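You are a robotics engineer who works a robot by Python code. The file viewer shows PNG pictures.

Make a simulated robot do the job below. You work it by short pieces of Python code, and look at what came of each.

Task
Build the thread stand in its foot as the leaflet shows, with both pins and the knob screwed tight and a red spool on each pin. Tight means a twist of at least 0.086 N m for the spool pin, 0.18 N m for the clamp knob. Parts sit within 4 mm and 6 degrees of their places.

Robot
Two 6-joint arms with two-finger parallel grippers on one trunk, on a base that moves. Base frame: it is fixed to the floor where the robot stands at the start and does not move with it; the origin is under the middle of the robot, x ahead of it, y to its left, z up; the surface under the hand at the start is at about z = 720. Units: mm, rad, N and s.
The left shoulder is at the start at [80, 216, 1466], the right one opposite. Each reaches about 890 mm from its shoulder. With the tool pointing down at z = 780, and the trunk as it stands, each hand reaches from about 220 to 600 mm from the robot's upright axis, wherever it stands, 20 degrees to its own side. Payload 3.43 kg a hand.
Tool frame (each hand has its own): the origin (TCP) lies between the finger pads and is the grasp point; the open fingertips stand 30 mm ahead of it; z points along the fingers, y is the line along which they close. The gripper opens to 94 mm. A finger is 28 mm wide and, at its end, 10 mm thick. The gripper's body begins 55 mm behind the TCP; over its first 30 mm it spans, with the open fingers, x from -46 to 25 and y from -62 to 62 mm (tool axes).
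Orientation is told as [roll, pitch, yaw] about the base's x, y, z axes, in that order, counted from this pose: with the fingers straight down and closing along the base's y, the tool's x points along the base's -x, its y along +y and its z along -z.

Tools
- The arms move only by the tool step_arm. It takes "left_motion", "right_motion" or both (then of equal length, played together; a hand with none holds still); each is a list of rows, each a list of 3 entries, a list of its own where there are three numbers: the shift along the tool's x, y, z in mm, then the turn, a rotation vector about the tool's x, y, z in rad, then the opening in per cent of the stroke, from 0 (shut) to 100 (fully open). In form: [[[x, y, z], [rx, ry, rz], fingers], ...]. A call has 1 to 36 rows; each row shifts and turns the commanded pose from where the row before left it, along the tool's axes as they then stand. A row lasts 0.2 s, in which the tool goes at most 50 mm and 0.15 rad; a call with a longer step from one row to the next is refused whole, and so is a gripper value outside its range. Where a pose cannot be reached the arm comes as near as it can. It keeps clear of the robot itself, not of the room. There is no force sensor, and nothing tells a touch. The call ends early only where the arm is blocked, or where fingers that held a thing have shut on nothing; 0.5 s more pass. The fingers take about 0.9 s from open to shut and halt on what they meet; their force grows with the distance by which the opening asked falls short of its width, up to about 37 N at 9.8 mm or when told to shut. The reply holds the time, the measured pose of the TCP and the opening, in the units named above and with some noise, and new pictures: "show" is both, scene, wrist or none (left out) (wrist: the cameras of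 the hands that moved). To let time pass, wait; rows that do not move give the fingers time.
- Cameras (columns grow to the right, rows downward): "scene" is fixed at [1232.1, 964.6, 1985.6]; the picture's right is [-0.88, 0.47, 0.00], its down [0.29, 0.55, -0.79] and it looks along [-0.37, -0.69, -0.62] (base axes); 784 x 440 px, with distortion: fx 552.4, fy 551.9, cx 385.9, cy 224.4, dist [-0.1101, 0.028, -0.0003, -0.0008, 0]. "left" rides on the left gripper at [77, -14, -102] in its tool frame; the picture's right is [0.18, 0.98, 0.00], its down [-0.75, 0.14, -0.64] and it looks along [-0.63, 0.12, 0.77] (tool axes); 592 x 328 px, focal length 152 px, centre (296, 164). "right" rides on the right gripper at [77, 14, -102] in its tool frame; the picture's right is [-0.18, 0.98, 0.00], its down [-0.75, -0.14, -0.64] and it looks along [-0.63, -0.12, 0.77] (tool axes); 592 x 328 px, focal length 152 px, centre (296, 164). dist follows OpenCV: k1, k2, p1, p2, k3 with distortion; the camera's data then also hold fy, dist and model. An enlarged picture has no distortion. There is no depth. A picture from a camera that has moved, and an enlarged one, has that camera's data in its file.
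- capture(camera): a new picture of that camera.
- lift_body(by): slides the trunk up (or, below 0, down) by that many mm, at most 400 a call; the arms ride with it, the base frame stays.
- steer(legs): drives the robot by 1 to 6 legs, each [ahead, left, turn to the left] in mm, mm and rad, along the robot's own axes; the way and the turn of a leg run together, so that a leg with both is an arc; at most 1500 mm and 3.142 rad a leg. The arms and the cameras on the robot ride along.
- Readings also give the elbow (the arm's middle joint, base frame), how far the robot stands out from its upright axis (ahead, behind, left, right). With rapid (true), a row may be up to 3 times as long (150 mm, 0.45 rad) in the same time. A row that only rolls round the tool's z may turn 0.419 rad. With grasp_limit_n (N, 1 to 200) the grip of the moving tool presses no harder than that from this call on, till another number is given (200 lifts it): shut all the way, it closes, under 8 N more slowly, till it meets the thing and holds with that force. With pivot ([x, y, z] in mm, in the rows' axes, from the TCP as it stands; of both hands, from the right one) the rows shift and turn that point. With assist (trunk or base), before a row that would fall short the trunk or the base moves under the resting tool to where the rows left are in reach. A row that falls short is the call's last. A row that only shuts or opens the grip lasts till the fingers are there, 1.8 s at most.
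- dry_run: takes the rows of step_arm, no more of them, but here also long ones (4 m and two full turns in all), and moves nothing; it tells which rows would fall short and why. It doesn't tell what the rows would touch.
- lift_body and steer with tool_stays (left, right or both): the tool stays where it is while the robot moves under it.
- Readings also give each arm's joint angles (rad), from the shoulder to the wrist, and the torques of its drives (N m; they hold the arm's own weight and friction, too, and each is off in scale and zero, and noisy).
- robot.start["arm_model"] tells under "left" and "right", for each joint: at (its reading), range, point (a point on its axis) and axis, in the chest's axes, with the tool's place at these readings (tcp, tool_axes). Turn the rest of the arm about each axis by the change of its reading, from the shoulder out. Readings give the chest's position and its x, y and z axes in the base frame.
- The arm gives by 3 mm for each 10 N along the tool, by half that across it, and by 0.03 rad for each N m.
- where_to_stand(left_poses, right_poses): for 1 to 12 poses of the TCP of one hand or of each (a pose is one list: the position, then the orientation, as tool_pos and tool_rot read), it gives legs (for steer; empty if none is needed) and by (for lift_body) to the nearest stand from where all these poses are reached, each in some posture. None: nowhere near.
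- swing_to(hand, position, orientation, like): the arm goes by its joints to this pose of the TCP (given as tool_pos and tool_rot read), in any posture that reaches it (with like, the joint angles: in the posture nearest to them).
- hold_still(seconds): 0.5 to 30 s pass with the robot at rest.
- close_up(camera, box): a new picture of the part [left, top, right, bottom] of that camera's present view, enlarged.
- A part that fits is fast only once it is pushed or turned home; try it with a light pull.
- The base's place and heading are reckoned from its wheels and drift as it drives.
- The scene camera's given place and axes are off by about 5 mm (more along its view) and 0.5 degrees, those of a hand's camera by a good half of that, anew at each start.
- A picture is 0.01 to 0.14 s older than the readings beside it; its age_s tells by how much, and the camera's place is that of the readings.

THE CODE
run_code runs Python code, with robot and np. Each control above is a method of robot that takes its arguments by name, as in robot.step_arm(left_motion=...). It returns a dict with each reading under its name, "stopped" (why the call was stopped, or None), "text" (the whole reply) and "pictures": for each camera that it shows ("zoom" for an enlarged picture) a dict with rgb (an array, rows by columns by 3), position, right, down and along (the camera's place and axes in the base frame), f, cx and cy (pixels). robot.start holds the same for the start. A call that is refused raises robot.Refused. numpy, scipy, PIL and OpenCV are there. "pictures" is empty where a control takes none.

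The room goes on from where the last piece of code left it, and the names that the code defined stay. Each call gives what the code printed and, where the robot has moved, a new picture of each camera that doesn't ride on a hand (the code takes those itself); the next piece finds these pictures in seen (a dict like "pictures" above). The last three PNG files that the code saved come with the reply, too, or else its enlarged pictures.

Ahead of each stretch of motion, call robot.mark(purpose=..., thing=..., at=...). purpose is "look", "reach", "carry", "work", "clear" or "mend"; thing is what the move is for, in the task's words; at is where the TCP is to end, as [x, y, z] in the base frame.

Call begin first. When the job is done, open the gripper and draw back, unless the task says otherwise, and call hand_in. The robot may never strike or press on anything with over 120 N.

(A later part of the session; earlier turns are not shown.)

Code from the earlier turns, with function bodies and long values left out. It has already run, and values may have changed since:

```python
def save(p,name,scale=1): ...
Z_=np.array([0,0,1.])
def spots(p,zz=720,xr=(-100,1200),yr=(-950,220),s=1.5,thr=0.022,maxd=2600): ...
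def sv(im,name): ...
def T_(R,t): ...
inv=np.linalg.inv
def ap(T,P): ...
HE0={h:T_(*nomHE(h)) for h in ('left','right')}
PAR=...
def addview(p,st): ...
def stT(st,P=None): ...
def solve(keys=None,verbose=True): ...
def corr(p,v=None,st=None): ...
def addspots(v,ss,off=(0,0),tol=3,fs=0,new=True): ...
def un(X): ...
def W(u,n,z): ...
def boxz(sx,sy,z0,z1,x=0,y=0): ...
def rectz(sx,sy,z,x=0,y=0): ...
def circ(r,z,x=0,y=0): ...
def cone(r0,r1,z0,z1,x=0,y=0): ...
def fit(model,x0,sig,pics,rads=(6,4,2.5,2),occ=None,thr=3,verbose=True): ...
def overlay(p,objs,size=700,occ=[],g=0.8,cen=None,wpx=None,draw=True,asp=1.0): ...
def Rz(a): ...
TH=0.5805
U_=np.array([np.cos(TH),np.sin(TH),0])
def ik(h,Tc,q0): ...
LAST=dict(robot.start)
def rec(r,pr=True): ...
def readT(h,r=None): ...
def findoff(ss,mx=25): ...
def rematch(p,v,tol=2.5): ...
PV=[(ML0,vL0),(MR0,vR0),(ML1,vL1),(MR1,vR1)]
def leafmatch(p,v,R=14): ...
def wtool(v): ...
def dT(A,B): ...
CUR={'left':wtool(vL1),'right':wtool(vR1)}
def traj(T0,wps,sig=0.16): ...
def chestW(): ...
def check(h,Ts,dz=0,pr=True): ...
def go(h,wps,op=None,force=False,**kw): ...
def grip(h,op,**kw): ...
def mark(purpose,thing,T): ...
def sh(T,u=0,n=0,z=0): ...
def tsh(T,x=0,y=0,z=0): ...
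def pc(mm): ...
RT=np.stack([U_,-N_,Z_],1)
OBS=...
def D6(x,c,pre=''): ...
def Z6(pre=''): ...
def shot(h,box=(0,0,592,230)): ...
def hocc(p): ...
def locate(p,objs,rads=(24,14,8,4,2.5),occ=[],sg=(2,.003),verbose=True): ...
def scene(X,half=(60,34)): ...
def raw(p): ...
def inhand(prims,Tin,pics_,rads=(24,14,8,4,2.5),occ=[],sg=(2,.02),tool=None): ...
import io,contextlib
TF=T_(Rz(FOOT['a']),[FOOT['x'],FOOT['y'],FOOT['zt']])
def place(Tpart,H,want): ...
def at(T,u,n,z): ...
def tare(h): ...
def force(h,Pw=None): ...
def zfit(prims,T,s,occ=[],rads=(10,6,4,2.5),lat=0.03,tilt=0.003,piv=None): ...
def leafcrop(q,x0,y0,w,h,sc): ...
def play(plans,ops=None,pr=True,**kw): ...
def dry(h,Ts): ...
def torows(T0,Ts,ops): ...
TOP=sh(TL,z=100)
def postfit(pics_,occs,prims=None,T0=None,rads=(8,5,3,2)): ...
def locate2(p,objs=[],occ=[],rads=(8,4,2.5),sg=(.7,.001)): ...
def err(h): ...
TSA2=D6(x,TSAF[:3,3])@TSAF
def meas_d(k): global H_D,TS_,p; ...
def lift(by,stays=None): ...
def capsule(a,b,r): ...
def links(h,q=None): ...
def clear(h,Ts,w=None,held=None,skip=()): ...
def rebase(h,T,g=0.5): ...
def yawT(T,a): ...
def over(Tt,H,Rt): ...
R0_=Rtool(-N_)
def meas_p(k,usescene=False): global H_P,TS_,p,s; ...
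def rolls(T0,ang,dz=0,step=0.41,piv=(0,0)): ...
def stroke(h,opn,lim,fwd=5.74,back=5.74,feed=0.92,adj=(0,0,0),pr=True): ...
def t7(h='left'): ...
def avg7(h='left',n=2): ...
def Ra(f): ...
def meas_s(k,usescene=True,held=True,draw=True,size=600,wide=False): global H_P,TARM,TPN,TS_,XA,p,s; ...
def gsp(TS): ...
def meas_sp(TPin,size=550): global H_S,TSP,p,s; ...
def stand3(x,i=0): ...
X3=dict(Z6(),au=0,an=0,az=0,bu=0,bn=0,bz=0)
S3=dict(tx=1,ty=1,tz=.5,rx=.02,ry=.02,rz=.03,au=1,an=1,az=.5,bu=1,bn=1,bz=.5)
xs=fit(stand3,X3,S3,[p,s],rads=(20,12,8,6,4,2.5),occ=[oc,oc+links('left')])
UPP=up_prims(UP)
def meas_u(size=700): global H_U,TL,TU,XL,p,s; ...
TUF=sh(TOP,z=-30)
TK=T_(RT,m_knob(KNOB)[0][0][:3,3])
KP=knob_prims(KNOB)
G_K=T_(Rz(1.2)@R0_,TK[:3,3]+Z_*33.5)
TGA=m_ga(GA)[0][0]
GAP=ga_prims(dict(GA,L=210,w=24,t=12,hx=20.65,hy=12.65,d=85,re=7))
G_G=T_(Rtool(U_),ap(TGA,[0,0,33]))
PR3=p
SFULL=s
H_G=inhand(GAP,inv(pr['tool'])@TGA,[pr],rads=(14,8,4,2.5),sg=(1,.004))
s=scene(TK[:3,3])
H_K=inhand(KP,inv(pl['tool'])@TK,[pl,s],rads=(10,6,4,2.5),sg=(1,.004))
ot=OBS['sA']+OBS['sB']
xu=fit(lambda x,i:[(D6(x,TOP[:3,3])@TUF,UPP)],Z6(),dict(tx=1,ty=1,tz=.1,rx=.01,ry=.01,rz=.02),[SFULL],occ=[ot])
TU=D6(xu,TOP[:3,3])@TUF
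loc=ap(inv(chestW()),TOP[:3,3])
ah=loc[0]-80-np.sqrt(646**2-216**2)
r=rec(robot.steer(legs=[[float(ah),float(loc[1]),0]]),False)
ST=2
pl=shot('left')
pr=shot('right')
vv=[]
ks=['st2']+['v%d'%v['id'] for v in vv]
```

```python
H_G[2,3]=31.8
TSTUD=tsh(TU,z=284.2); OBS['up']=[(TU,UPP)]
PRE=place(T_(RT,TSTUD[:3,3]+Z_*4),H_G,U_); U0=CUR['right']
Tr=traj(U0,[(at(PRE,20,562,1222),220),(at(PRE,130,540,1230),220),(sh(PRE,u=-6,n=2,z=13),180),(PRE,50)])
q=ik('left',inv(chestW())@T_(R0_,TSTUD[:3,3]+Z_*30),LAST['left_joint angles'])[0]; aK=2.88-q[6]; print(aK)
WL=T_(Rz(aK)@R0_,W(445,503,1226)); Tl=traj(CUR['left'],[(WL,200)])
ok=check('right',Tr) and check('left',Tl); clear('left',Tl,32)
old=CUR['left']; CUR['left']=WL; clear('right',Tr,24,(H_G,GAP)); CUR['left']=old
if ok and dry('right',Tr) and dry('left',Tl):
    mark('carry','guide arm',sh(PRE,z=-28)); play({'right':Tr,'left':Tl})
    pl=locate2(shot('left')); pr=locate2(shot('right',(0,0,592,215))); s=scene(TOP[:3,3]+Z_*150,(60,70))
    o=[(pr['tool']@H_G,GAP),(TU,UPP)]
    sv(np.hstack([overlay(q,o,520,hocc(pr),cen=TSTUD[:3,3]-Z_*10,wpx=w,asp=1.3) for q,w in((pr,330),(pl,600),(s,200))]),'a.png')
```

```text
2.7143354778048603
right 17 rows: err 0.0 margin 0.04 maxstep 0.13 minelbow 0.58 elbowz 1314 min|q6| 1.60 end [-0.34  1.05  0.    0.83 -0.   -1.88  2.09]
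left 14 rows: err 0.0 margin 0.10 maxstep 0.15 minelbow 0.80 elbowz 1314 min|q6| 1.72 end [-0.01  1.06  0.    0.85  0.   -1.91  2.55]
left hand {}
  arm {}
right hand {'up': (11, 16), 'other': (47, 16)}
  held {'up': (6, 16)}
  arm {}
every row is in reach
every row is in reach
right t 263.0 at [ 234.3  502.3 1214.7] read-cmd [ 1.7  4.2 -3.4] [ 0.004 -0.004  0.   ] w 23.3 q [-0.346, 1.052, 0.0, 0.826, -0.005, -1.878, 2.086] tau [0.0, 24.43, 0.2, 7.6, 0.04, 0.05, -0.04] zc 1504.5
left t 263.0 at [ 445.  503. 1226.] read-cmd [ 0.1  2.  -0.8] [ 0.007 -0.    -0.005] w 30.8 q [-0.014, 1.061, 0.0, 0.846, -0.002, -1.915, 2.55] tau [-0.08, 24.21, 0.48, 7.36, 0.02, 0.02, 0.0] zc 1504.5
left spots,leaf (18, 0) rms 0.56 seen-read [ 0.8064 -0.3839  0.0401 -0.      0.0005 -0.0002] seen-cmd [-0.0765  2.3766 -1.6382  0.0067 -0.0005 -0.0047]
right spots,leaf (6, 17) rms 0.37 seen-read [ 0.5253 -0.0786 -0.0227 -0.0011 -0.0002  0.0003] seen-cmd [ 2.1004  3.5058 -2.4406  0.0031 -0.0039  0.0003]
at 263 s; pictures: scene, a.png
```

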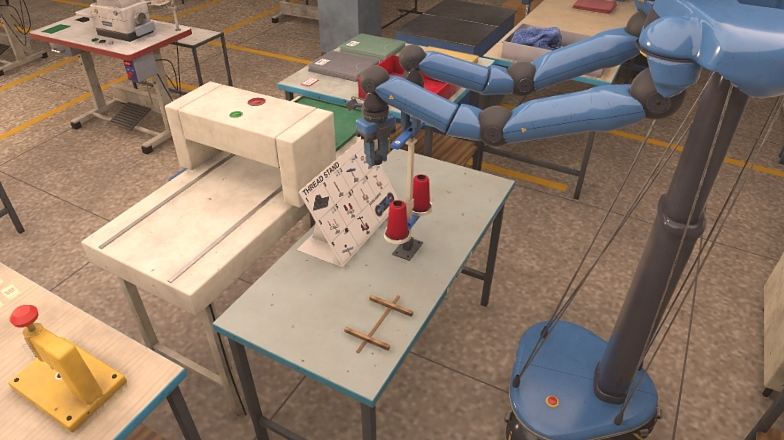

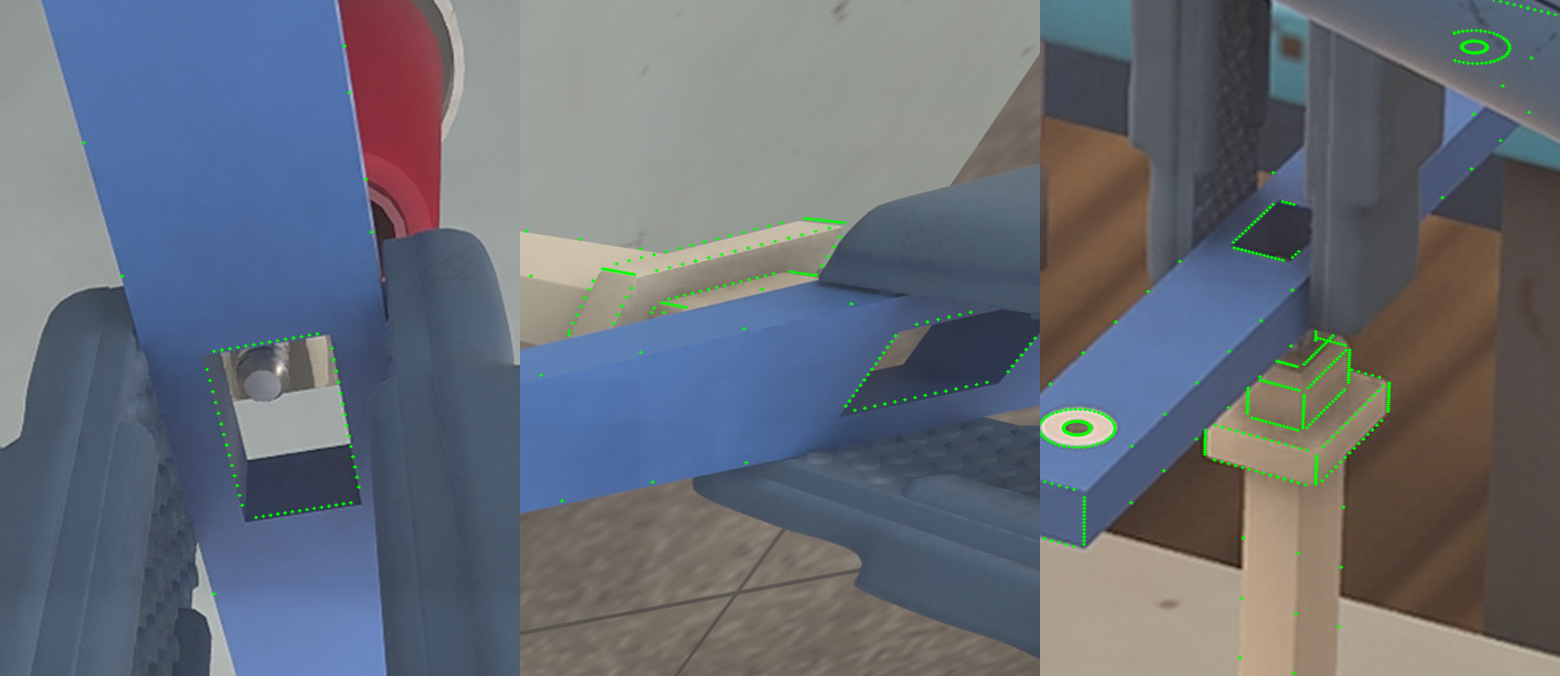

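```python
UPP=[boxz(26.7,18.8,0,36.1),boxz(20,12,36.1,252.8),boxz(31.6,23.6,252.8,260.4),boxz(20,12,260.4,269.3),rectz(16.7,8.7,271.9),cone(3,3,271.9,282.7),circ(2,284.2)]
XU=dict(xu)
def meas_g(new=True):
    global pl,pr,s,H_G,TG,TU,XU
    if new:
        pl=locate2(shot('left')); pr=locate2(shot('right',(0,0,592,215))); s=scene(TOP[:3,3]+Z_*150,(60,70))
    H_G=inhand(GAP,H_G,[pr,pl,s],rads=(10,6,4,2.5),sg=(.5,.004),occ=links('left')+[(TU,UPP)]); TG=pr['tool']@H_G
    oc=hocc(pr)+OBS['sA']+OBS['sB']; hole=[(TG,[boxz(94,24,0,12,x=sx*57.4) for sx in(-1,1)]+[boxz(30,5.6,0,12,y=sy*9.2) for sy in(-1,1)])]
    XU=fit(lambda x,i:[(D6(x,TOP[:3,3])@TUF,UPP)],XU,dict(tx=1,ty=1,tz=.3,rx=.01,ry=.01,rz=.02),[pr,pl,s],rads=(10,6,4,2.5),occ=[oc+hole,oc+hole+hocc(pl),oc+hole]); TU=D6(XU,TOP[:3,3])@TUF
    print('post top vs nominal',dT(tsh(TUF,z=272),tsh(TU,z=272))); print('guide vs collar top',dT(place(tsh(TU,z=260.4),np.eye(4),TG[:3,0]),TG))
    sv(np.hstack([overlay(q,[(TG,GAP[1:]+[rectz(210,24,12)]),(TU,UPP)],500,hocc(pr)+hole,cen=TSTUD[:3,3]-Z_*14,wpx=w,asp=1.2) for q,w in((pr,260),(pl,600),(s,160))]),'a.png')
meas_g(False)
CUR['right']=pr['tool']; tare('right')
def seatG(): return place(T_(Rz(TH+XU['rz']),ap(TU,[0,0,260.4])),H_G,U_)
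E=seatG(); z0=dT(E,CUR['right'])[2]
go('right',[(sh(E,z=z0-1),15),(sh(E,z=13.5),20)])
meas_g()
```

```text
tx=0.02(0.04)  ty=0.18(0.06)  tz=0.18(0.03)  rx=0.0026(0.0023)  ry=-0.0026(0.0015)  rz=0.0026(0.0004)
   n, inliers: [(145, 44), (210, 135), (231, 212)]
in-hand change (part axes) [0.23 0.17 0.18] [ 0.0007 -0.0035  0.0026]
tx=-0.46(0.05)  ty=0.87(0.03)  tz=0.44(0.05)  rx=-0.0049(0.0002)  ry=-0.0023(0.0003)  rz=0.0021(0.0012)
   n, inliers: [(163, 73), (269, 254), (382, 316)]
post top vs nominal [ 0.2754 -2.287   0.4373 -0.0054 -0.0008  0.0021]
guide vs collar top [ 1.9996  3.2301 25.0849  0.0092  0.0004  0.0011]
right t 264.6 at [ 234.4  502.5 1200.7] read-cmd [-0.2 -1.9 -0.1] [-0.002  0.005  0.003] w 23.3 q [-0.346, 1.016, 0.0, 0.864, -0.005, -1.873, 2.087] tau [0.17, 23.89, 0.04, 7.11, -0.02, 0.05, 0.0] zc 1504.5
left spots,leaf (18, 0) rms 0.55 seen-read [ 0.8457 -0.4174 -0.0627  0.      0.0005 -0.0002] seen-cmd [-0.0713  2.5137 -1.4033  0.0065 -0.0005 -0.0048]
right spots,leaf (6, 16) rms 0.43 seen-read [ 0.464   0.7249  0.1834 -0.0009 -0.0008 -0.0006] seen-cmd [ 0.0221 -0.6773  0.5249 -0.0041  0.0041  0.0012]
tx=0.13(0.04)  ty=0.07(0.05)  tz=-0.04(0.03)  rx=-0.0006(0.0023)  ry=0.0011(0.0015)  rz=-0.0028(0.0004)
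   n, inliers: [(137, 65), (211, 174), (277, 244)]
in-hand change (part axes) [ 0.11 -0.01 -0.04] [ 0.0001  0.0012 -0.0028]
tx=-0.50(0.05)  ty=0.84(0.03)  tz=0.35(0.05)  rx=-0.0048(0.0002)  ry=-0.0019(0.0003)  rz=0.0032(0.0015)
   n, inliers: [(211, 93), (276, 261), (299, 276)]
post top vs nominal [ 0.2913 -2.1886  0.3419 -0.005  -0.001   0.0032]
guide vs collar top [ 0.2477 -0.6343 14.0794  0.001   0.0039 -0.0023]
at 265 s; pictures: scene, a.png
```

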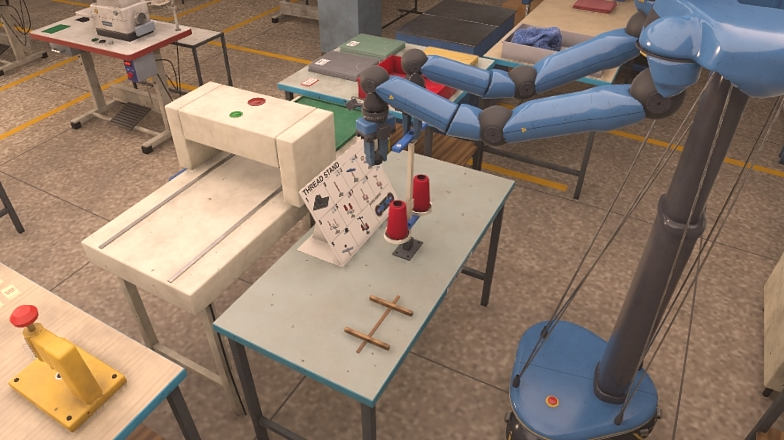

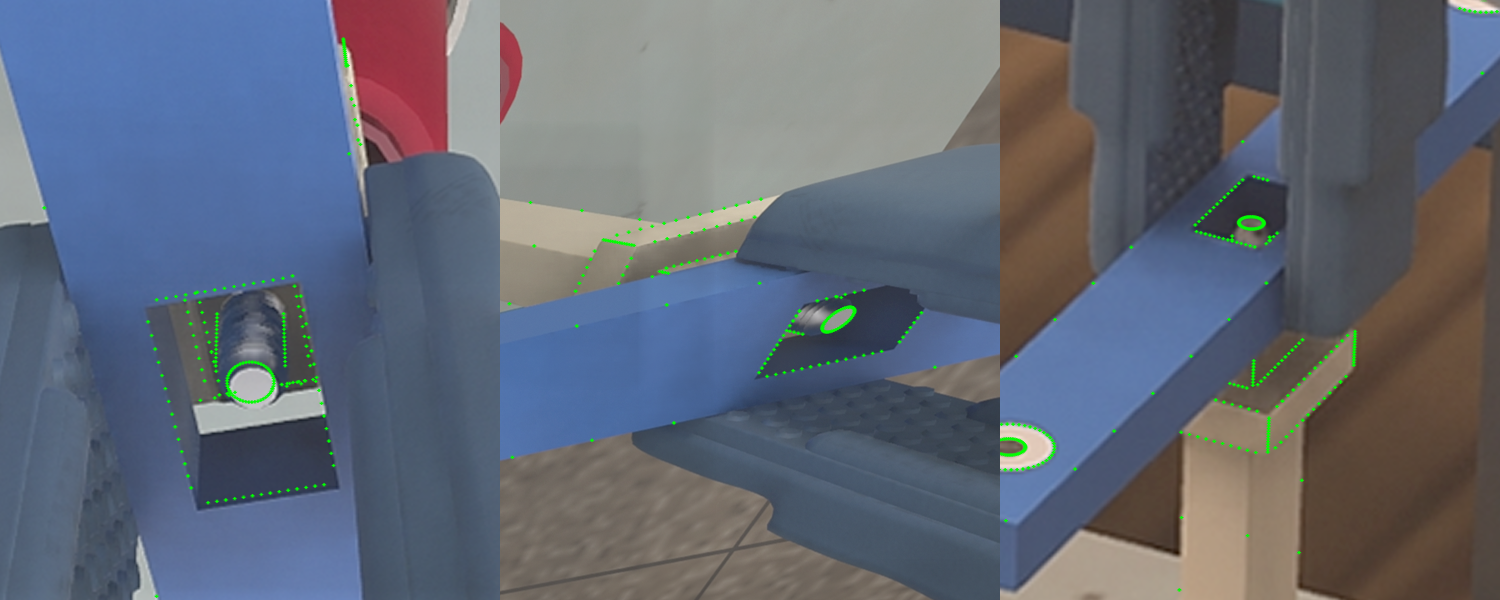

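```python
U0=CUR['right']
go('right',[(sh(U0,u=-0.1,n=0.6,z=-3),15),(sh(U0,u=-0.1,n=0.7,z=-8),20),(sh(U0,u=-0.3,n=2.3,z=-16.3),20)]); force('right')
XU['rx']=-0.002; XU['ry']=-0.001; XU['tx']=XU['ty']=0
meas_g()
```

```text
right t 266.2 at [ 234.1  504.8 1184.4] read-cmd [-0.9 -0.7  1.1] [-0.002  0.005  0.003] w 23.3 q [-0.344, 1.016, 0.0, 0.819, -0.005, -1.829, 2.084] tau [0.46, 22.14, 0.11, 6.08, 0.02, 0.18, -0.04] zc 1505.2
force by hand (u,n,z) [-0.   0.7 -4.3]
left spots,leaf (19, 0) rms 0.77 seen-read [ 0.3678  0.5922  1.0223 -0.0007 -0.0008  0.0001] seen-cmd [-0.3408  1.5821 -0.9273  0.0053 -0.0002 -0.0048]
right spots,leaf (6, 16) rms 0.47 seen-read [ 1.0265  0.0213  0.5059 -0.0003 -0.0012 -0.0002] seen-cmd [-0.142  -1.0323  2.6926 -0.0031  0.0025  0.001 ]
tx=-0.14(0.04)  ty=-0.11(0.06)  tz=0.04(0.03)  rx=0.0017(0.0025)  ry=0.0003(0.0016)  rz=0.0011(0.0004)
   n, inliers: [(159, 57), (202, 122), (317, 304)]
in-hand change (part axes) [-0.15  0.04  0.04] [ 0.0015 -0.0007  0.0011]
tx=0.23(0.05)  ty=0.01(0.03)  tz=0.39(0.05)  rx=-0.0047(0.0002)  ry=-0.0018(0.0003)  rz=0.0056(0.0016)
   n, inliers: [(202, 78), (296, 259), (280, 221)]
post top vs nominal [ 0.4504 -1.0695  0.3854 -0.0049 -0.0011  0.0056]
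guide vs collar top [-0.5777  0.1262 -0.0548  0.0034  0.0031 -0.0039]
at 266 s; pictures: scene, a.png
```

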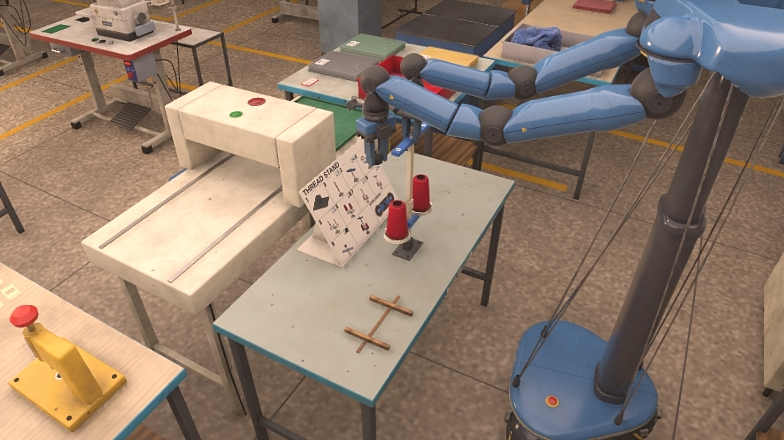

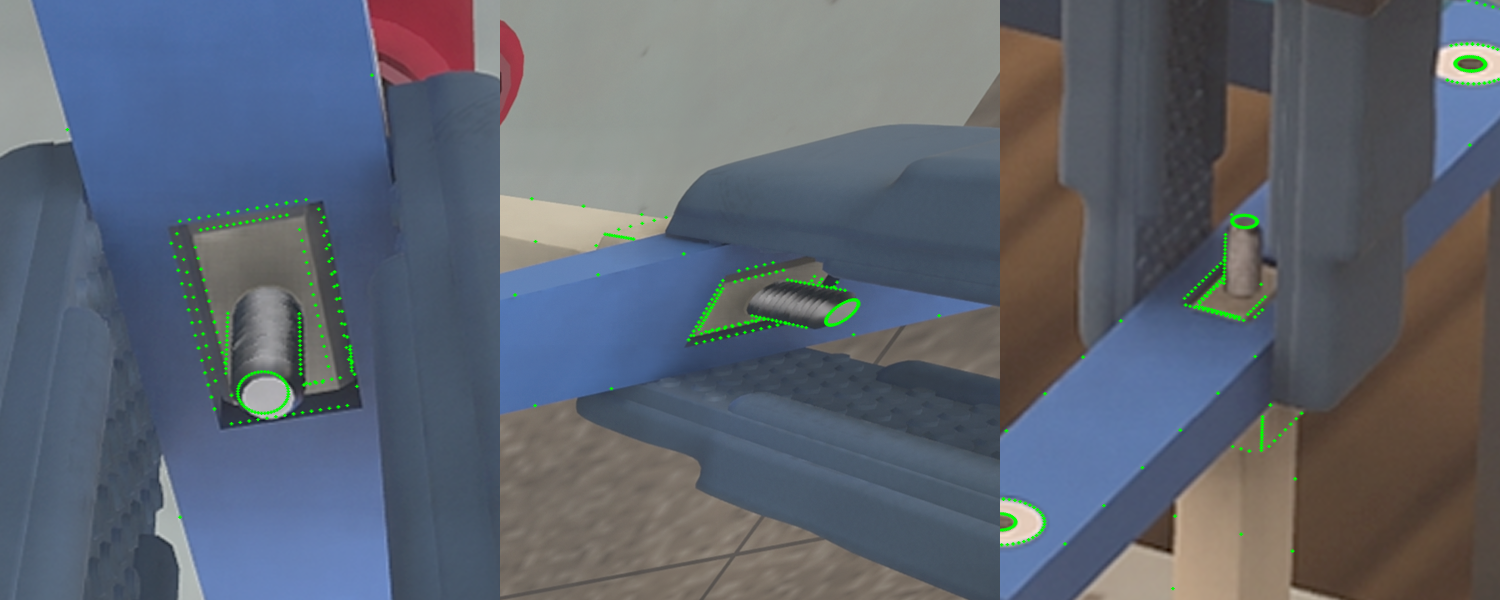

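```python
OBS['ga']=[(TG,GAP)]; OBS['up']=[(TU,UPP)]
U0=sh(CUR['right'],z=2); PARK=at(U0,-70,520,1190)
Tr=[U0,U0]+traj(U0,[(sh(U0,u=-8,z=36),90),(at(U0,90,535,1222),200),(PARK,220)])
ok=check('right',Tr); clear('right',Tr,50)
if ok and dry('right',Tr):
    mark('clear','guide arm',PARK); play({'right':Tr},{'right':[0,pc(50)]})
    pl=locate2(shot('left')); s=scene(TOP[:3,3]+Z_*150,(60,70))
    def mtop(x,i=0):
        T=D6(x,TOP[:3,3])@TUF; return [(T,UPP),(T@T_(Rz(x['ga']),[x['gx'],x['gy'],260.4]),GAP)]
    XU.update(ga=0,gx=0,gy=0); SU=dict(tx=1,ty=1,tz=.3,rx=.01,ry=.01,rz=.03,ga=.02,gx=.2,gy=.2); ot=OBS['sA']+OBS['sB']
    XU=fit(mtop,XU,SU,[pl,s],rads=(16,10,6,4,2.5),occ=[ot+hocc(pl),ot+hocc(pl)+links('left')]); TU=mtop(XU)[0][0]
    print('post top vs nominal',dT(tsh(TUF,z=272),tsh(TU,z=272)))
    H_K=inhand(KP,H_K,[pl],rads=(10,6,4,2.5),sg=(.3,.004))
    sv(np.hstack([overlay(q,mtop(XU),550,ot,cen=TSTUD[:3,3]-Z_*14,wpx=w) for q,w in((pl,700),(s,260))]),'a.png')
```

```text
right 14 rows: err 0.0 margin -0.06 maxstep 0.07 minelbow 0.80 elbowz 1274 min|q6| 1.82 end [ 0.15  0.78  0.    1.29 -0.01 -2.07  1.59]
right hand {'up': (12, 0), 'ga': (12, 2), 'other': (47, 0)}
  arm {}
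at 266 s; pictures: none, as the robot has not moved
```

```python
PARK=at(U0,-70,565,1190)
Tr=[U0,U0]+traj(U0,[(sh(U0,u=-8,n=3,z=36),90),(at(U0,90,562,1222),200),(PARK,220)])
ok=check('right',Tr); clear('right',Tr,50)
def mtop(x,i=0):
    T=D6(x,TOP[:3,3])@TUF; return [(T,UPP),(T@T_(Rz(x['ga']),[x['gx'],x['gy'],260.4]),GAP)]
if ok and dry('right',Tr):
    mark('clear','guide arm',PARK); play({'right':Tr},{'right':[0,pc(50)]})
    pl=locate2(shot('left')); s=scene(TOP[:3,3]+Z_*150,(60,70))
    XU.update(ga=0,gx=0,gy=0); SU=dict(tx=1,ty=1,tz=.3,rx=.01,ry=.01,rz=.03,ga=.02,gx=.2,gy=.2); ot=OBS['sA']+OBS['sB']
    XU=fit(mtop,XU,SU,[pl,s],rads=(16,10,6,4,2.5),occ=[ot+hocc(pl),ot+hocc(pl)+links('left')]); TU=mtop(XU)[0][0]
    print('post top vs nominal',dT(tsh(TUF,z=272),tsh(TU,z=272)))
    H_K=inhand(KP,H_K,[pl],rads=(10,6,4,2.5),sg=(.3,.004))
    sv(np.hstack([overlay(q,mtop(XU),550,ot,cen=TSTUD[:3,3]-Z_*14,wpx=w) for q,w in((pl,700),(s,260))]),'a.png')
```

```text
right 14 rows: err 0.0 margin 0.07 maxstep 0.07 minelbow 0.80 elbowz 1318 min|q6| 1.82 end [ 0.15  0.93  0.    1.   -0.01 -1.93  1.59]
right hand {'up': (12, 0), 'ga': (11, 3), 'other': (47, 0)}
  arm {}
every row is in reach
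right t 270.1 at [ -70.  565. 1190.] read-cmd [-0.2 -0.2 -0.1] [-0.002  0.005  0.003] w 50.5 q [0.152, 0.923, 0.0, 1.016, -0.002, -1.932, 1.59] tau [0.04, 22.61, -0.07, 7.65, -0.05, -0.01, -0.01] zc 1504.0
left spots,leaf (18, 0) rms 1.02 seen-read [ 0.9461 -0.0213  0.5375  0.0001 -0.0005 -0.0002] seen-cmd [-0.0135  2.4208 -1.399   0.0064 -0.0004 -0.0047]
tx=-0.25(0.05)  ty=0.60(0.03)  tz=0.40(0.03)  rx=-0.0032(0.0001)  ry=-0.0005(0.0002)  rz=0.0020(0.0013)  ga=-0.0016(0.0014)  gx=-0.4917(0.0403)  gy=0.0082(0.0289)
   n, inliers: [(518, 459), (635, 577)]
post top vs nominal [ 0.4307 -1.3478  0.3938 -0.0029 -0.0013  0.002 ]
tx=-0.03(0.07)  ty=0.18(0.10)  tz=-0.27(0.15)  rx=-0.0018(0.0026)  ry=0.0031(0.0029)  rz=0.0000(0.0040)
   n, inliers: [(105, 72)]
in-hand change (part axes) [ 0.17  0.05 -0.27] [0.0036 0.0001 0.    ]
at 270 s; pictures: scene, a.png
```

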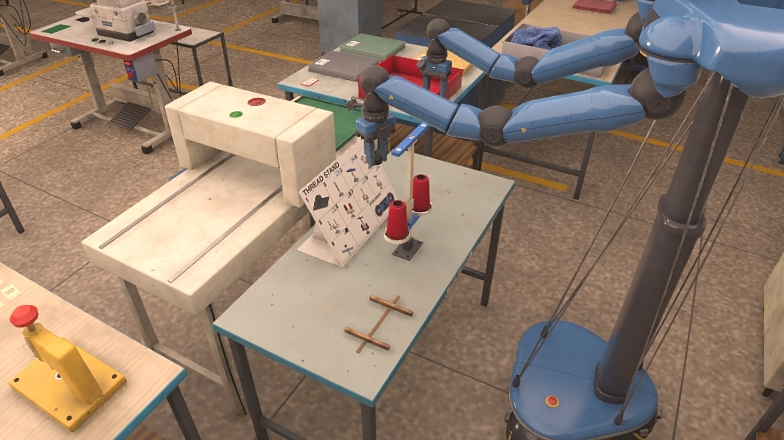

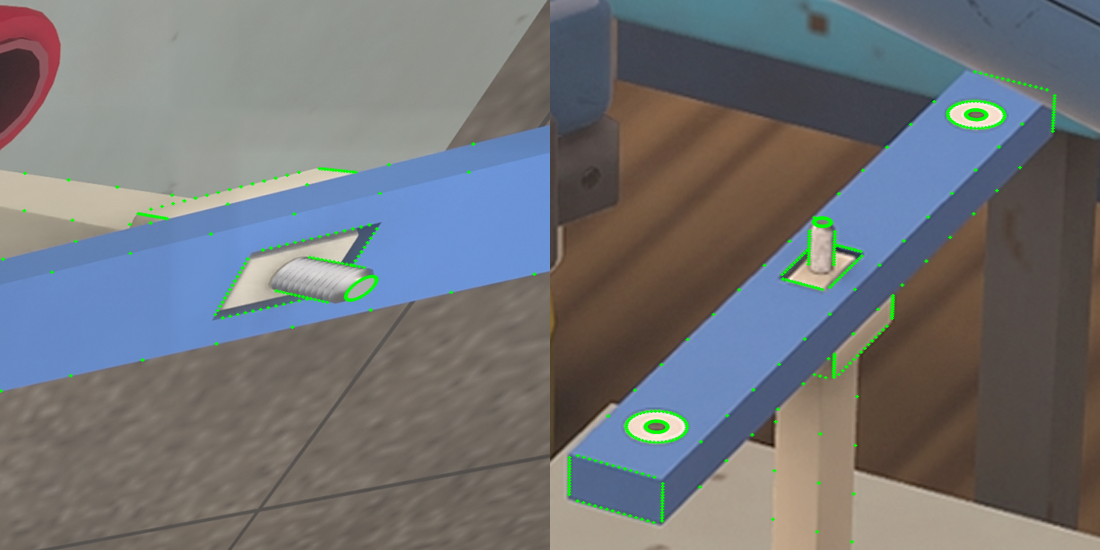

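```python
rebase('left',pl['tool']); TST=T_(RT,ap(TU,[0,0,284.2]))
PRE=over(sh(TST,z=4),H_K,Rz(aK)@R0_)
Ts=traj(CUR['left'],[(at(PRE,340,510,1227),180),(sh(PRE,u=8,z=9),150),(PRE,40)])
ok=check('left',Ts); clear('left',Ts,32,(H_K,KP))
def meas_k(held=True,dz=0):
    global pl,s,XU,TU,TKN,TST,TG
    with contextlib.redirect_stdout(io.StringIO()): pl=locate2(shot('left',(0,0,592,215)))
    s=scene(TOP[:3,3]+Z_*150,(60,70)); T0=pl['tool']@H_K; cp=T0[:3,3]
    def mod(x,i=0):
        m=mtop(x); return m+[(D6(x,cp,'k')@T0 if held else tsh(m[0][0],z=272.4+x['ktz']),KP)]
    oc=ot+hocc(pl)
    x=fit(mod,{**XU,**Z6('k'),'ktz':dz},dict(SU,ktx=.3,kty=.3,ktz=.5 if held else 2),[pl,s],rads=(20,14,10,6,4,2.5),occ=[oc,oc+links('left')],verbose=False)
    XU={k:x[k] for k in XU}; m=mod(x); TU,TG,TKN=[a[0] for a in m]; TST=T_(RT,ap(TU,[0,0,284.2]))
    print(' post top vs nominal',dT(tsh(TUF,z=272),tsh(TU,z=272)),'guide yaw %.3f'%x['ga'],'\n knob vs stud top',dT(TST,TKN)[:3],'gap %.2f'%(inv(TG)@TKN)[2,3].__sub__(12),'in hand',(inv(pl['tool'])@TKN)[:3,3],'seen-cmd',dT(CUR['left'],pl['tool']))
    sv(np.hstack([overlay(q,m,550,oc,cen=TST[:3,3]-Z_*8,wpx=w) for q,w in((pl,520),(s,240))]),'a.png')
if ok and dry('left',Ts):
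    mark('carry','clamp knob',sh(PRE,z=-12)); play({'left':Ts}); meas_k()
```

```text
left 11 rows: err 0.0 margin 0.07 maxstep 0.05 minelbow 0.85 elbowz 1352 min|q6| 1.90 end [-0.34  1.04  0.    0.86 -0.   -1.9   2.88]
left hand {'up': (15, 9), 'ga': (19, 10)}
  held {'up': (14, 8), 'ga': (16, 10)}
  arm {}
every row is in reach
left t 272.3 at [ 234.8  503.  1216.5] read-cmd [ 0.2 -0.3  1.1] [ 0.003 -0.004  0.002] w 30.8 q [-0.339, 1.045, 0.0, 0.855, 0.007, -1.901, 2.887] tau [-0.51, 22.95, 0.24, 7.85, 0.04, 0.04, 0.06] zc 1504.0
 post top vs nominal [ 0.1348 -1.4683  0.4915 -0.0031 -0.0009 -0.0141] guide yaw 0.014 
 knob vs stud top [0.0189 0.4367 4.6561] gap 16.45 in hand [ 0.5097  0.0247 32.7221] seen-cmd [-0.0481  0.0502  0.3019  0.0015 -0.0067  0.004 ]
at 272 s; pictures: scene, a.png
```

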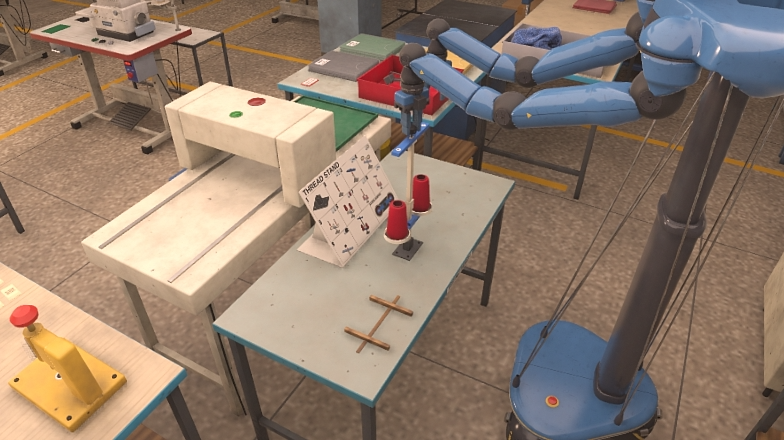

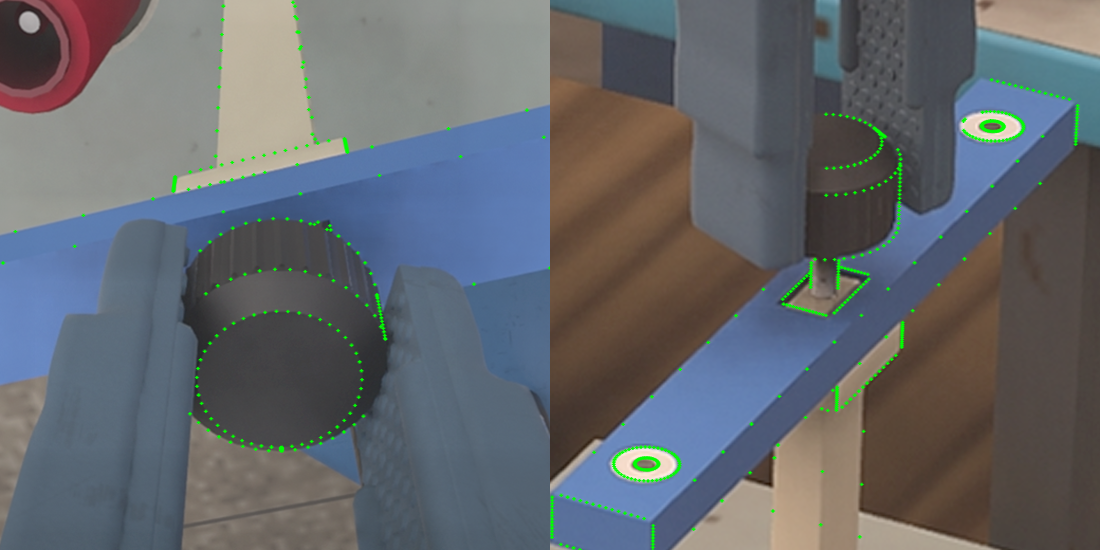

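```python
U0=CUR['left']; tare('left')
go('left',[(sh(U0,n=-0.4,z=-3),12),(sh(U0,n=-0.4,z=-9),12),(sh(U0,n=0.6,z=-14.8),12)]); force('left'); meas_k()
```

```text
left t 274.5 at [ 234.8  503.6 1201.7] read-cmd [-0.3  0.3  2.2] [0.001 0.    0.002] w 30.8 q [-0.34, 1.035, 0.0, 0.833, 0.003, -1.868, 2.887] tau [0.21, 22.49, 0.18, 6.77, 0.22, 0.08, 0.03] zc 1503.7
force by hand (u,n,z) [-0.   0.2 -1.7]
 post top vs nominal [-0.4984 -0.0626  0.4281  0.0002  0.0008 -0.0097] guide yaw 0.010 
 knob vs stud top [-0.3072 -0.3577 -8.1886] gap 3.61 in hand [ 0.5669  0.0746 32.7334] seen-cmd [-1.082  -0.0132  2.2053 -0.001  -0.0029  0.0041]
at 274 s; pictures: scene, a.png
```

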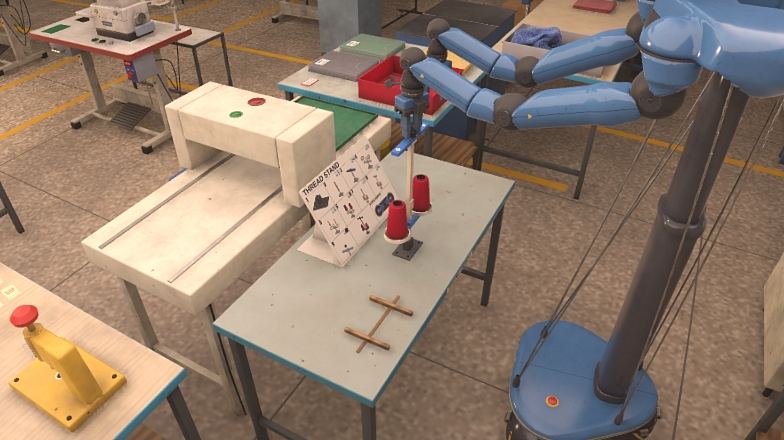

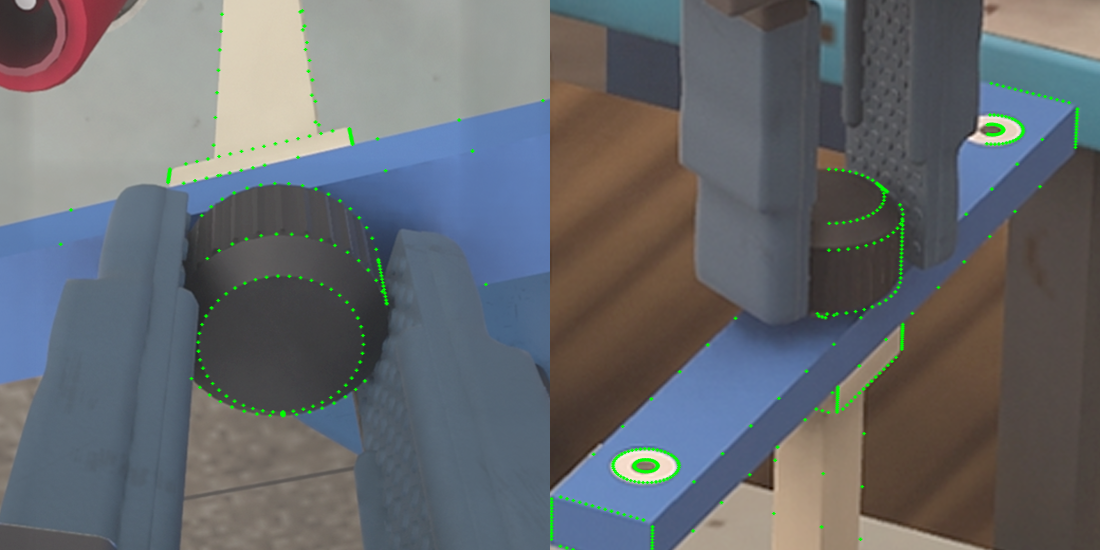

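```python
Ts=rolls(CUR['left'],5.74,0.8); check('left',Ts); clear('left',Ts,46)
mark('work','clamp knob',Ts[-1]); play({'left':Ts}); force('left'); meas_k()
```

```text
left 16 rows: err 0.0 margin 0.14 maxstep 0.38 minelbow 0.83 elbowz 1350 min|q6| 1.86 end [-0.34  1.03  0.    0.83  0.   -1.86 -2.86]
left hand {'up': (13, 8), 'ga': (3, 15)}
  arm {}
left t 278.0 at [ 234.8  503.6 1200.9] read-cmd [-1.9  1.3  2.9] [-0.001 -0.001  0.   ] w 30.8 q [-0.34, 1.031, 0.0, 0.84, 0.002, -1.868, -2.857] tau [-0.43, 20.45, 0.6, 6.59, 0.0, -0.04, 0.02] zc 1503.7
force by hand (u,n,z) [ 0.2 -0.3 -3.7]
 post top vs nominal [-0.3632 -0.0274  0.0631  0.0002  0.0006 -0.0587] guide yaw 0.056 
 knob vs stud top [-0.3748 -0.283  -9.0608] gap 2.74 in hand [ 0.4141  0.1377 32.9471] seen-cmd [-1.2553  0.0821  1.9816 -0.0032 -0.002   0.0026]
at 278 s; pictures: scene, a.png
```

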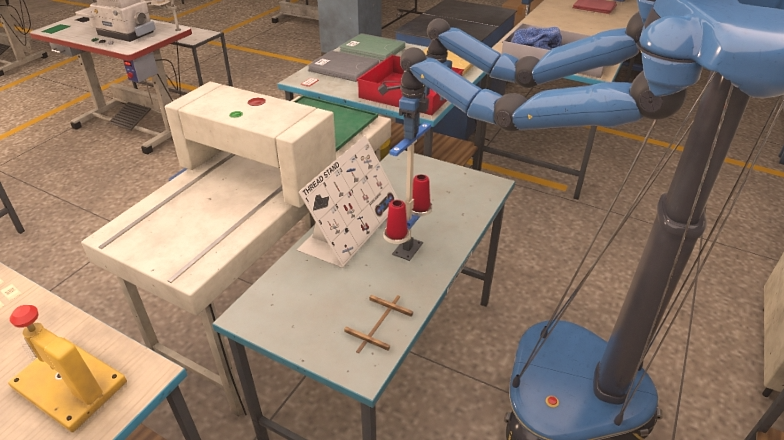

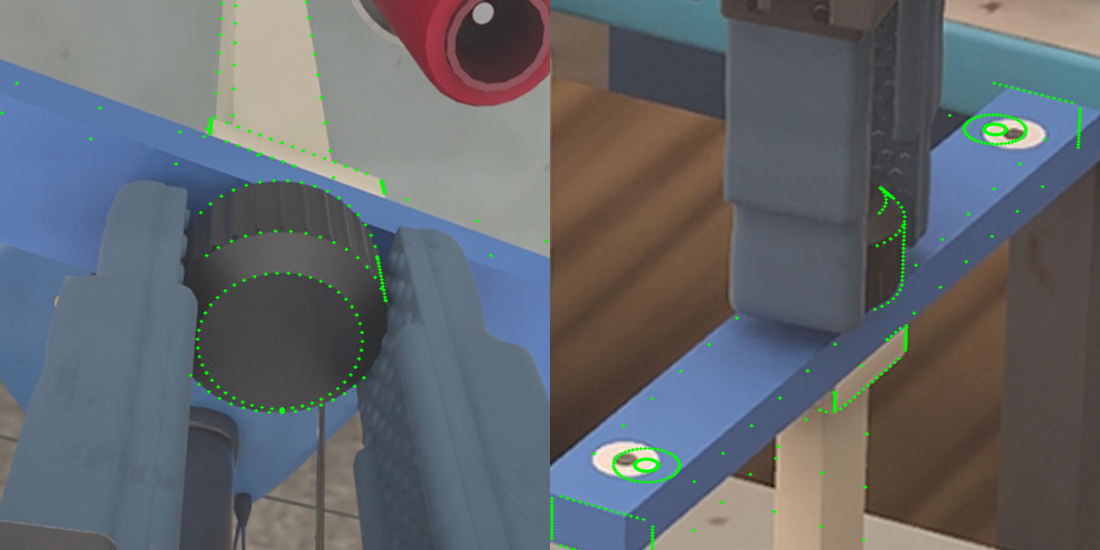

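```python
mark('work','clamp knob',CUR['left'])
stroke('left',46,15,adj=(0.9,0,3.0),feed=1.0)
stroke('left',46,15,adj=(0,0,0.2),feed=1.0); force('left')
XU.update(ga=0,rz=-0.06,tz=0.4); SU['ga']=0.01; meas_k(False,1)
```

```text
left t 287.2 at [ 235.7  503.6 1202.9] read-cmd [-0.8 -0.1  1.2] [ 0.002 -0.005 -0.003] w 31.6 q [-0.339, 1.033, 0.0, 0.836, 0.005, -1.869, -2.861] tau [0.15, 21.83, 0.58, 6.29, -0.03, 0.02, 0.03] zc 1503.7
left t 296.3 at [ 235.7  503.6 1202.1] read-cmd [-2.   0.1 -0.2] [ 0.001 -0.003 -0.005] w 31.5 q [-0.339, 1.03, 0.0, 0.841, 0.003, -1.868, -2.864] tau [0.48, 21.07, 0.26, 7.15, 0.04, -0.09, -0.03] zc 1503.6
force by hand (u,n,z) [ 0.8 -0.4 -2.4]
 post top vs nominal [ 0.6747 -0.2578  0.2454 -0.0008 -0.0022 -0.0826] guide yaw -0.000 
 knob vs stud top [ -0.0232   0.0071 -10.3061] gap 1.49 in hand [ 0.6448 -0.2104 33.3718] seen-cmd [-1.0744 -0.0124  0.1445 -0.0018 -0.0027 -0.0044]
at 296 s; pictures: scene, a.png
```

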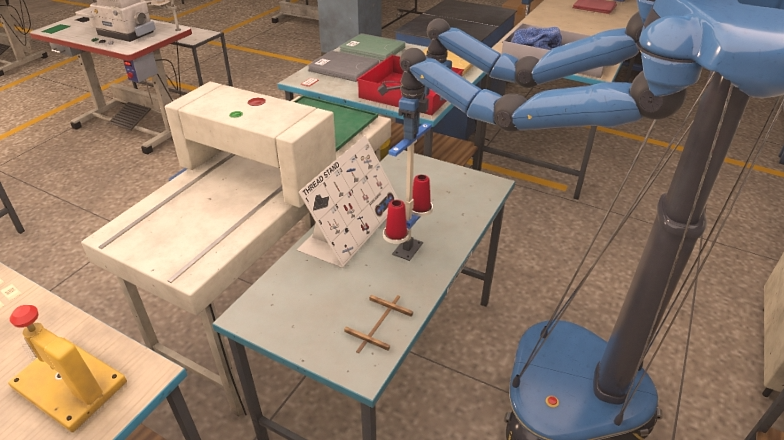

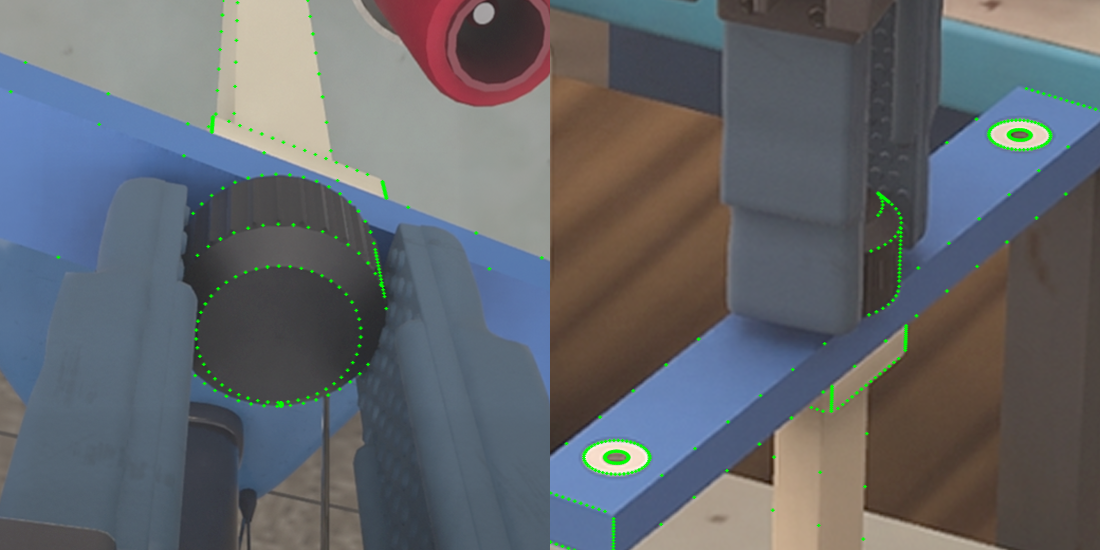

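```python
mark('work','clamp knob',CUR['left'])
stroke('left',46,15,adj=(0.2,0,0.7),feed=1.0)
if t7()>-0.2:
    stroke('left',46,16,fwd=2.3,adj=(0,0,0.3),feed=0.4); tot=2.3
    while t7()>-0.2 and tot<3.6:
        play({'left':rolls(CUR['left'],0.3,0.05,step=0.3)}); tot+=0.3
    print(tot)
avg7(n=1); XU.update(rz=-0.1); meas_k(False,0)
```

```text
left t 305.3 at [ 235.9  503.6 1201.8] read-cmd [-1.5  0.6 -0.1] [-0.002  0.    -0.001] w 30.6 q [-0.339, 1.028, 0.0, 0.838, 0.0, -1.866, -2.859] tau [0.09, 21.3, 0.72, 6.95, -0.05, -0.04, 0.0] zc 1503.6
left t 313.0 at [ 235.9  503.6 1201.7] read-cmd [-1.2  0.3 -2.1] [-0.005 -0.004  0.004] w 30.3 q [-0.339, 1.026, 0.0, 0.836, 0.003, -1.861, 0.588] tau [0.68, 22.14, 0.18, 7.09, -0.14, -0.22, -0.14] zc 1503.6
left t 313.8 at [ 235.9  503.6 1201.6] read-cmd [-0.2  0.6 -2. ] [-0.003 -0.004  0.011] w 30.9 q [-0.337, 1.026, 0.0, 0.836, 0.003, -1.862, 0.29] tau [0.05, 22.42, -0.11, 7.53, 0.18, -0.12, -0.34] zc 1503.6
2.5999999999999996
roll torque [-0.34, -0.33] twist 0.361
 post top vs nominal [ 1.9216 -0.1856  0.3324 -0.0008 -0.0059 -0.108 ] guide yaw -0.010 
 knob vs stud top [ -0.0693   0.0057 -11.7353] gap 0.06 in hand [ 0.1848 -0.1544 31.8913] seen-cmd [ 0.4494  0.8893 -2.2285 -0.0004 -0.0035  0.0101]
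at 314 s; pictures: scene, a.png
```

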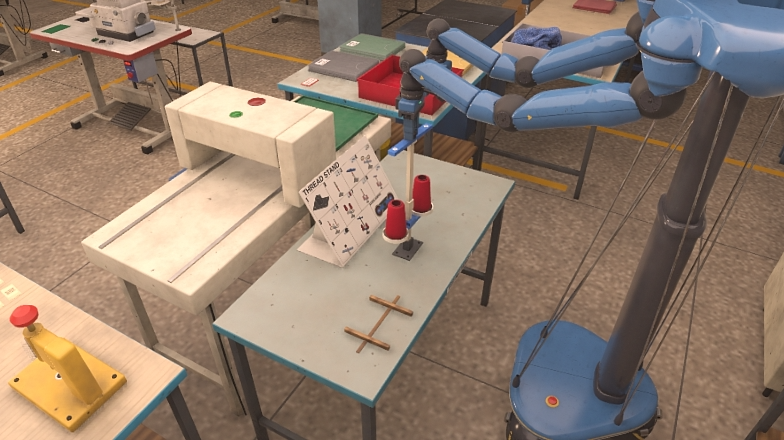

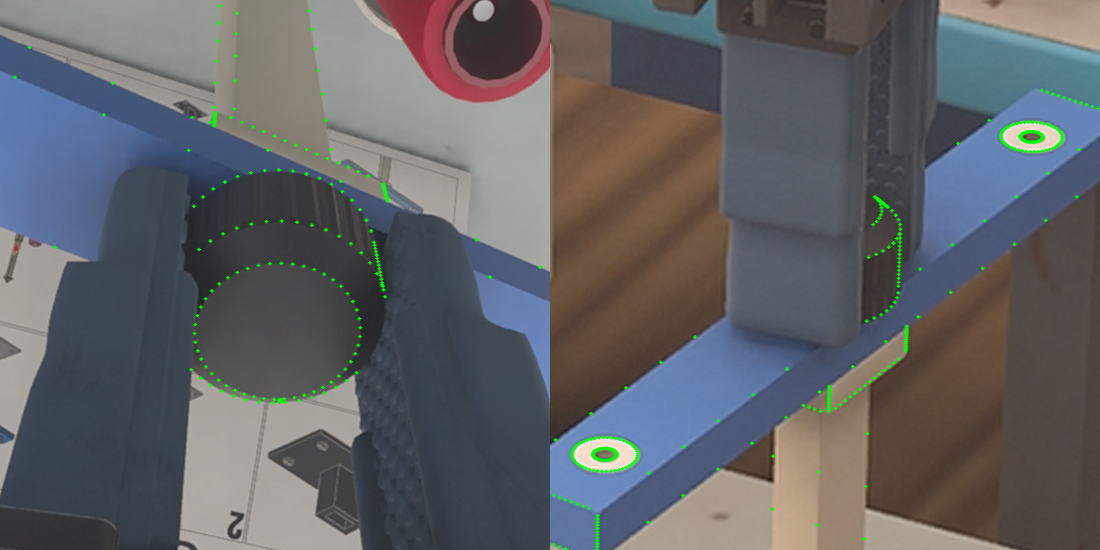

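```python
play({'left':rolls(CUR['left'],0.14,0.0,step=0.3)}); meas_k(False,0)
def meas_low(extra=[]):
    global xs
    s2=scene(TSA2[:3,3]+Z_*50,(60,45)); oc=[(TU,UPP),(TG,GAP)]+OBS['lp']+hocc(pl)
    xs=fit(stand3,dict(xs,au=0,an=0,az=0,bu=0,bn=0,bz=0),S3,[pl,s2]+extra,rads=(20,14,10,6,4,2.5),occ=[oc,oc]+[oc+hocc(e) for e in extra])
    sv(np.hstack([overlay(q,stand3(xs),550,oc) for q in[pl,s2]+extra]),'b.png')
xs=dict(X3,rz=-0.035); meas_low()
```

```text
left t 315.0 at [ 235.9  503.6 1201.6] read-cmd [-0.5  0.7 -2.1] [-0.001 -0.003  0.005] w 31.3 q [-0.337, 1.03, 0.0, 0.831, 0.003, -1.861, 0.148] tau [0.25, 23.01, 0.35, 7.09, 0.14, 0.08, -0.33] zc 1503.7
 post top vs nominal [ 1.6185 -0.0366  0.3517  0.     -0.0049 -0.1118] guide yaw -0.009 
 knob vs stud top [ -0.0591  -0.0038 -12.046 ] gap -0.25 in hand [-0.2989 -0.0455 32.0554] seen-cmd [ 0.0313  0.5792 -2.3556 -0.0003 -0.0039  0.009 ]
tx=0.31(0.04)  ty=0.34(0.04)  tz=0.32(0.09)  rx=-0.0024(0.0009)  ry=0.0004(0.0007)  rz=-0.0568(0.0005)  au=-0.24(0.11)  an=0.27(0.12)  az=0.07(0.16)  bu=-0.47(0.10)  bn=-0.44(0.11)  bz=0.04(0.13)
   n, inliers: [(543, 518), (562, 503)]
at 315 s; pictures: scene, a.png, b.png
```

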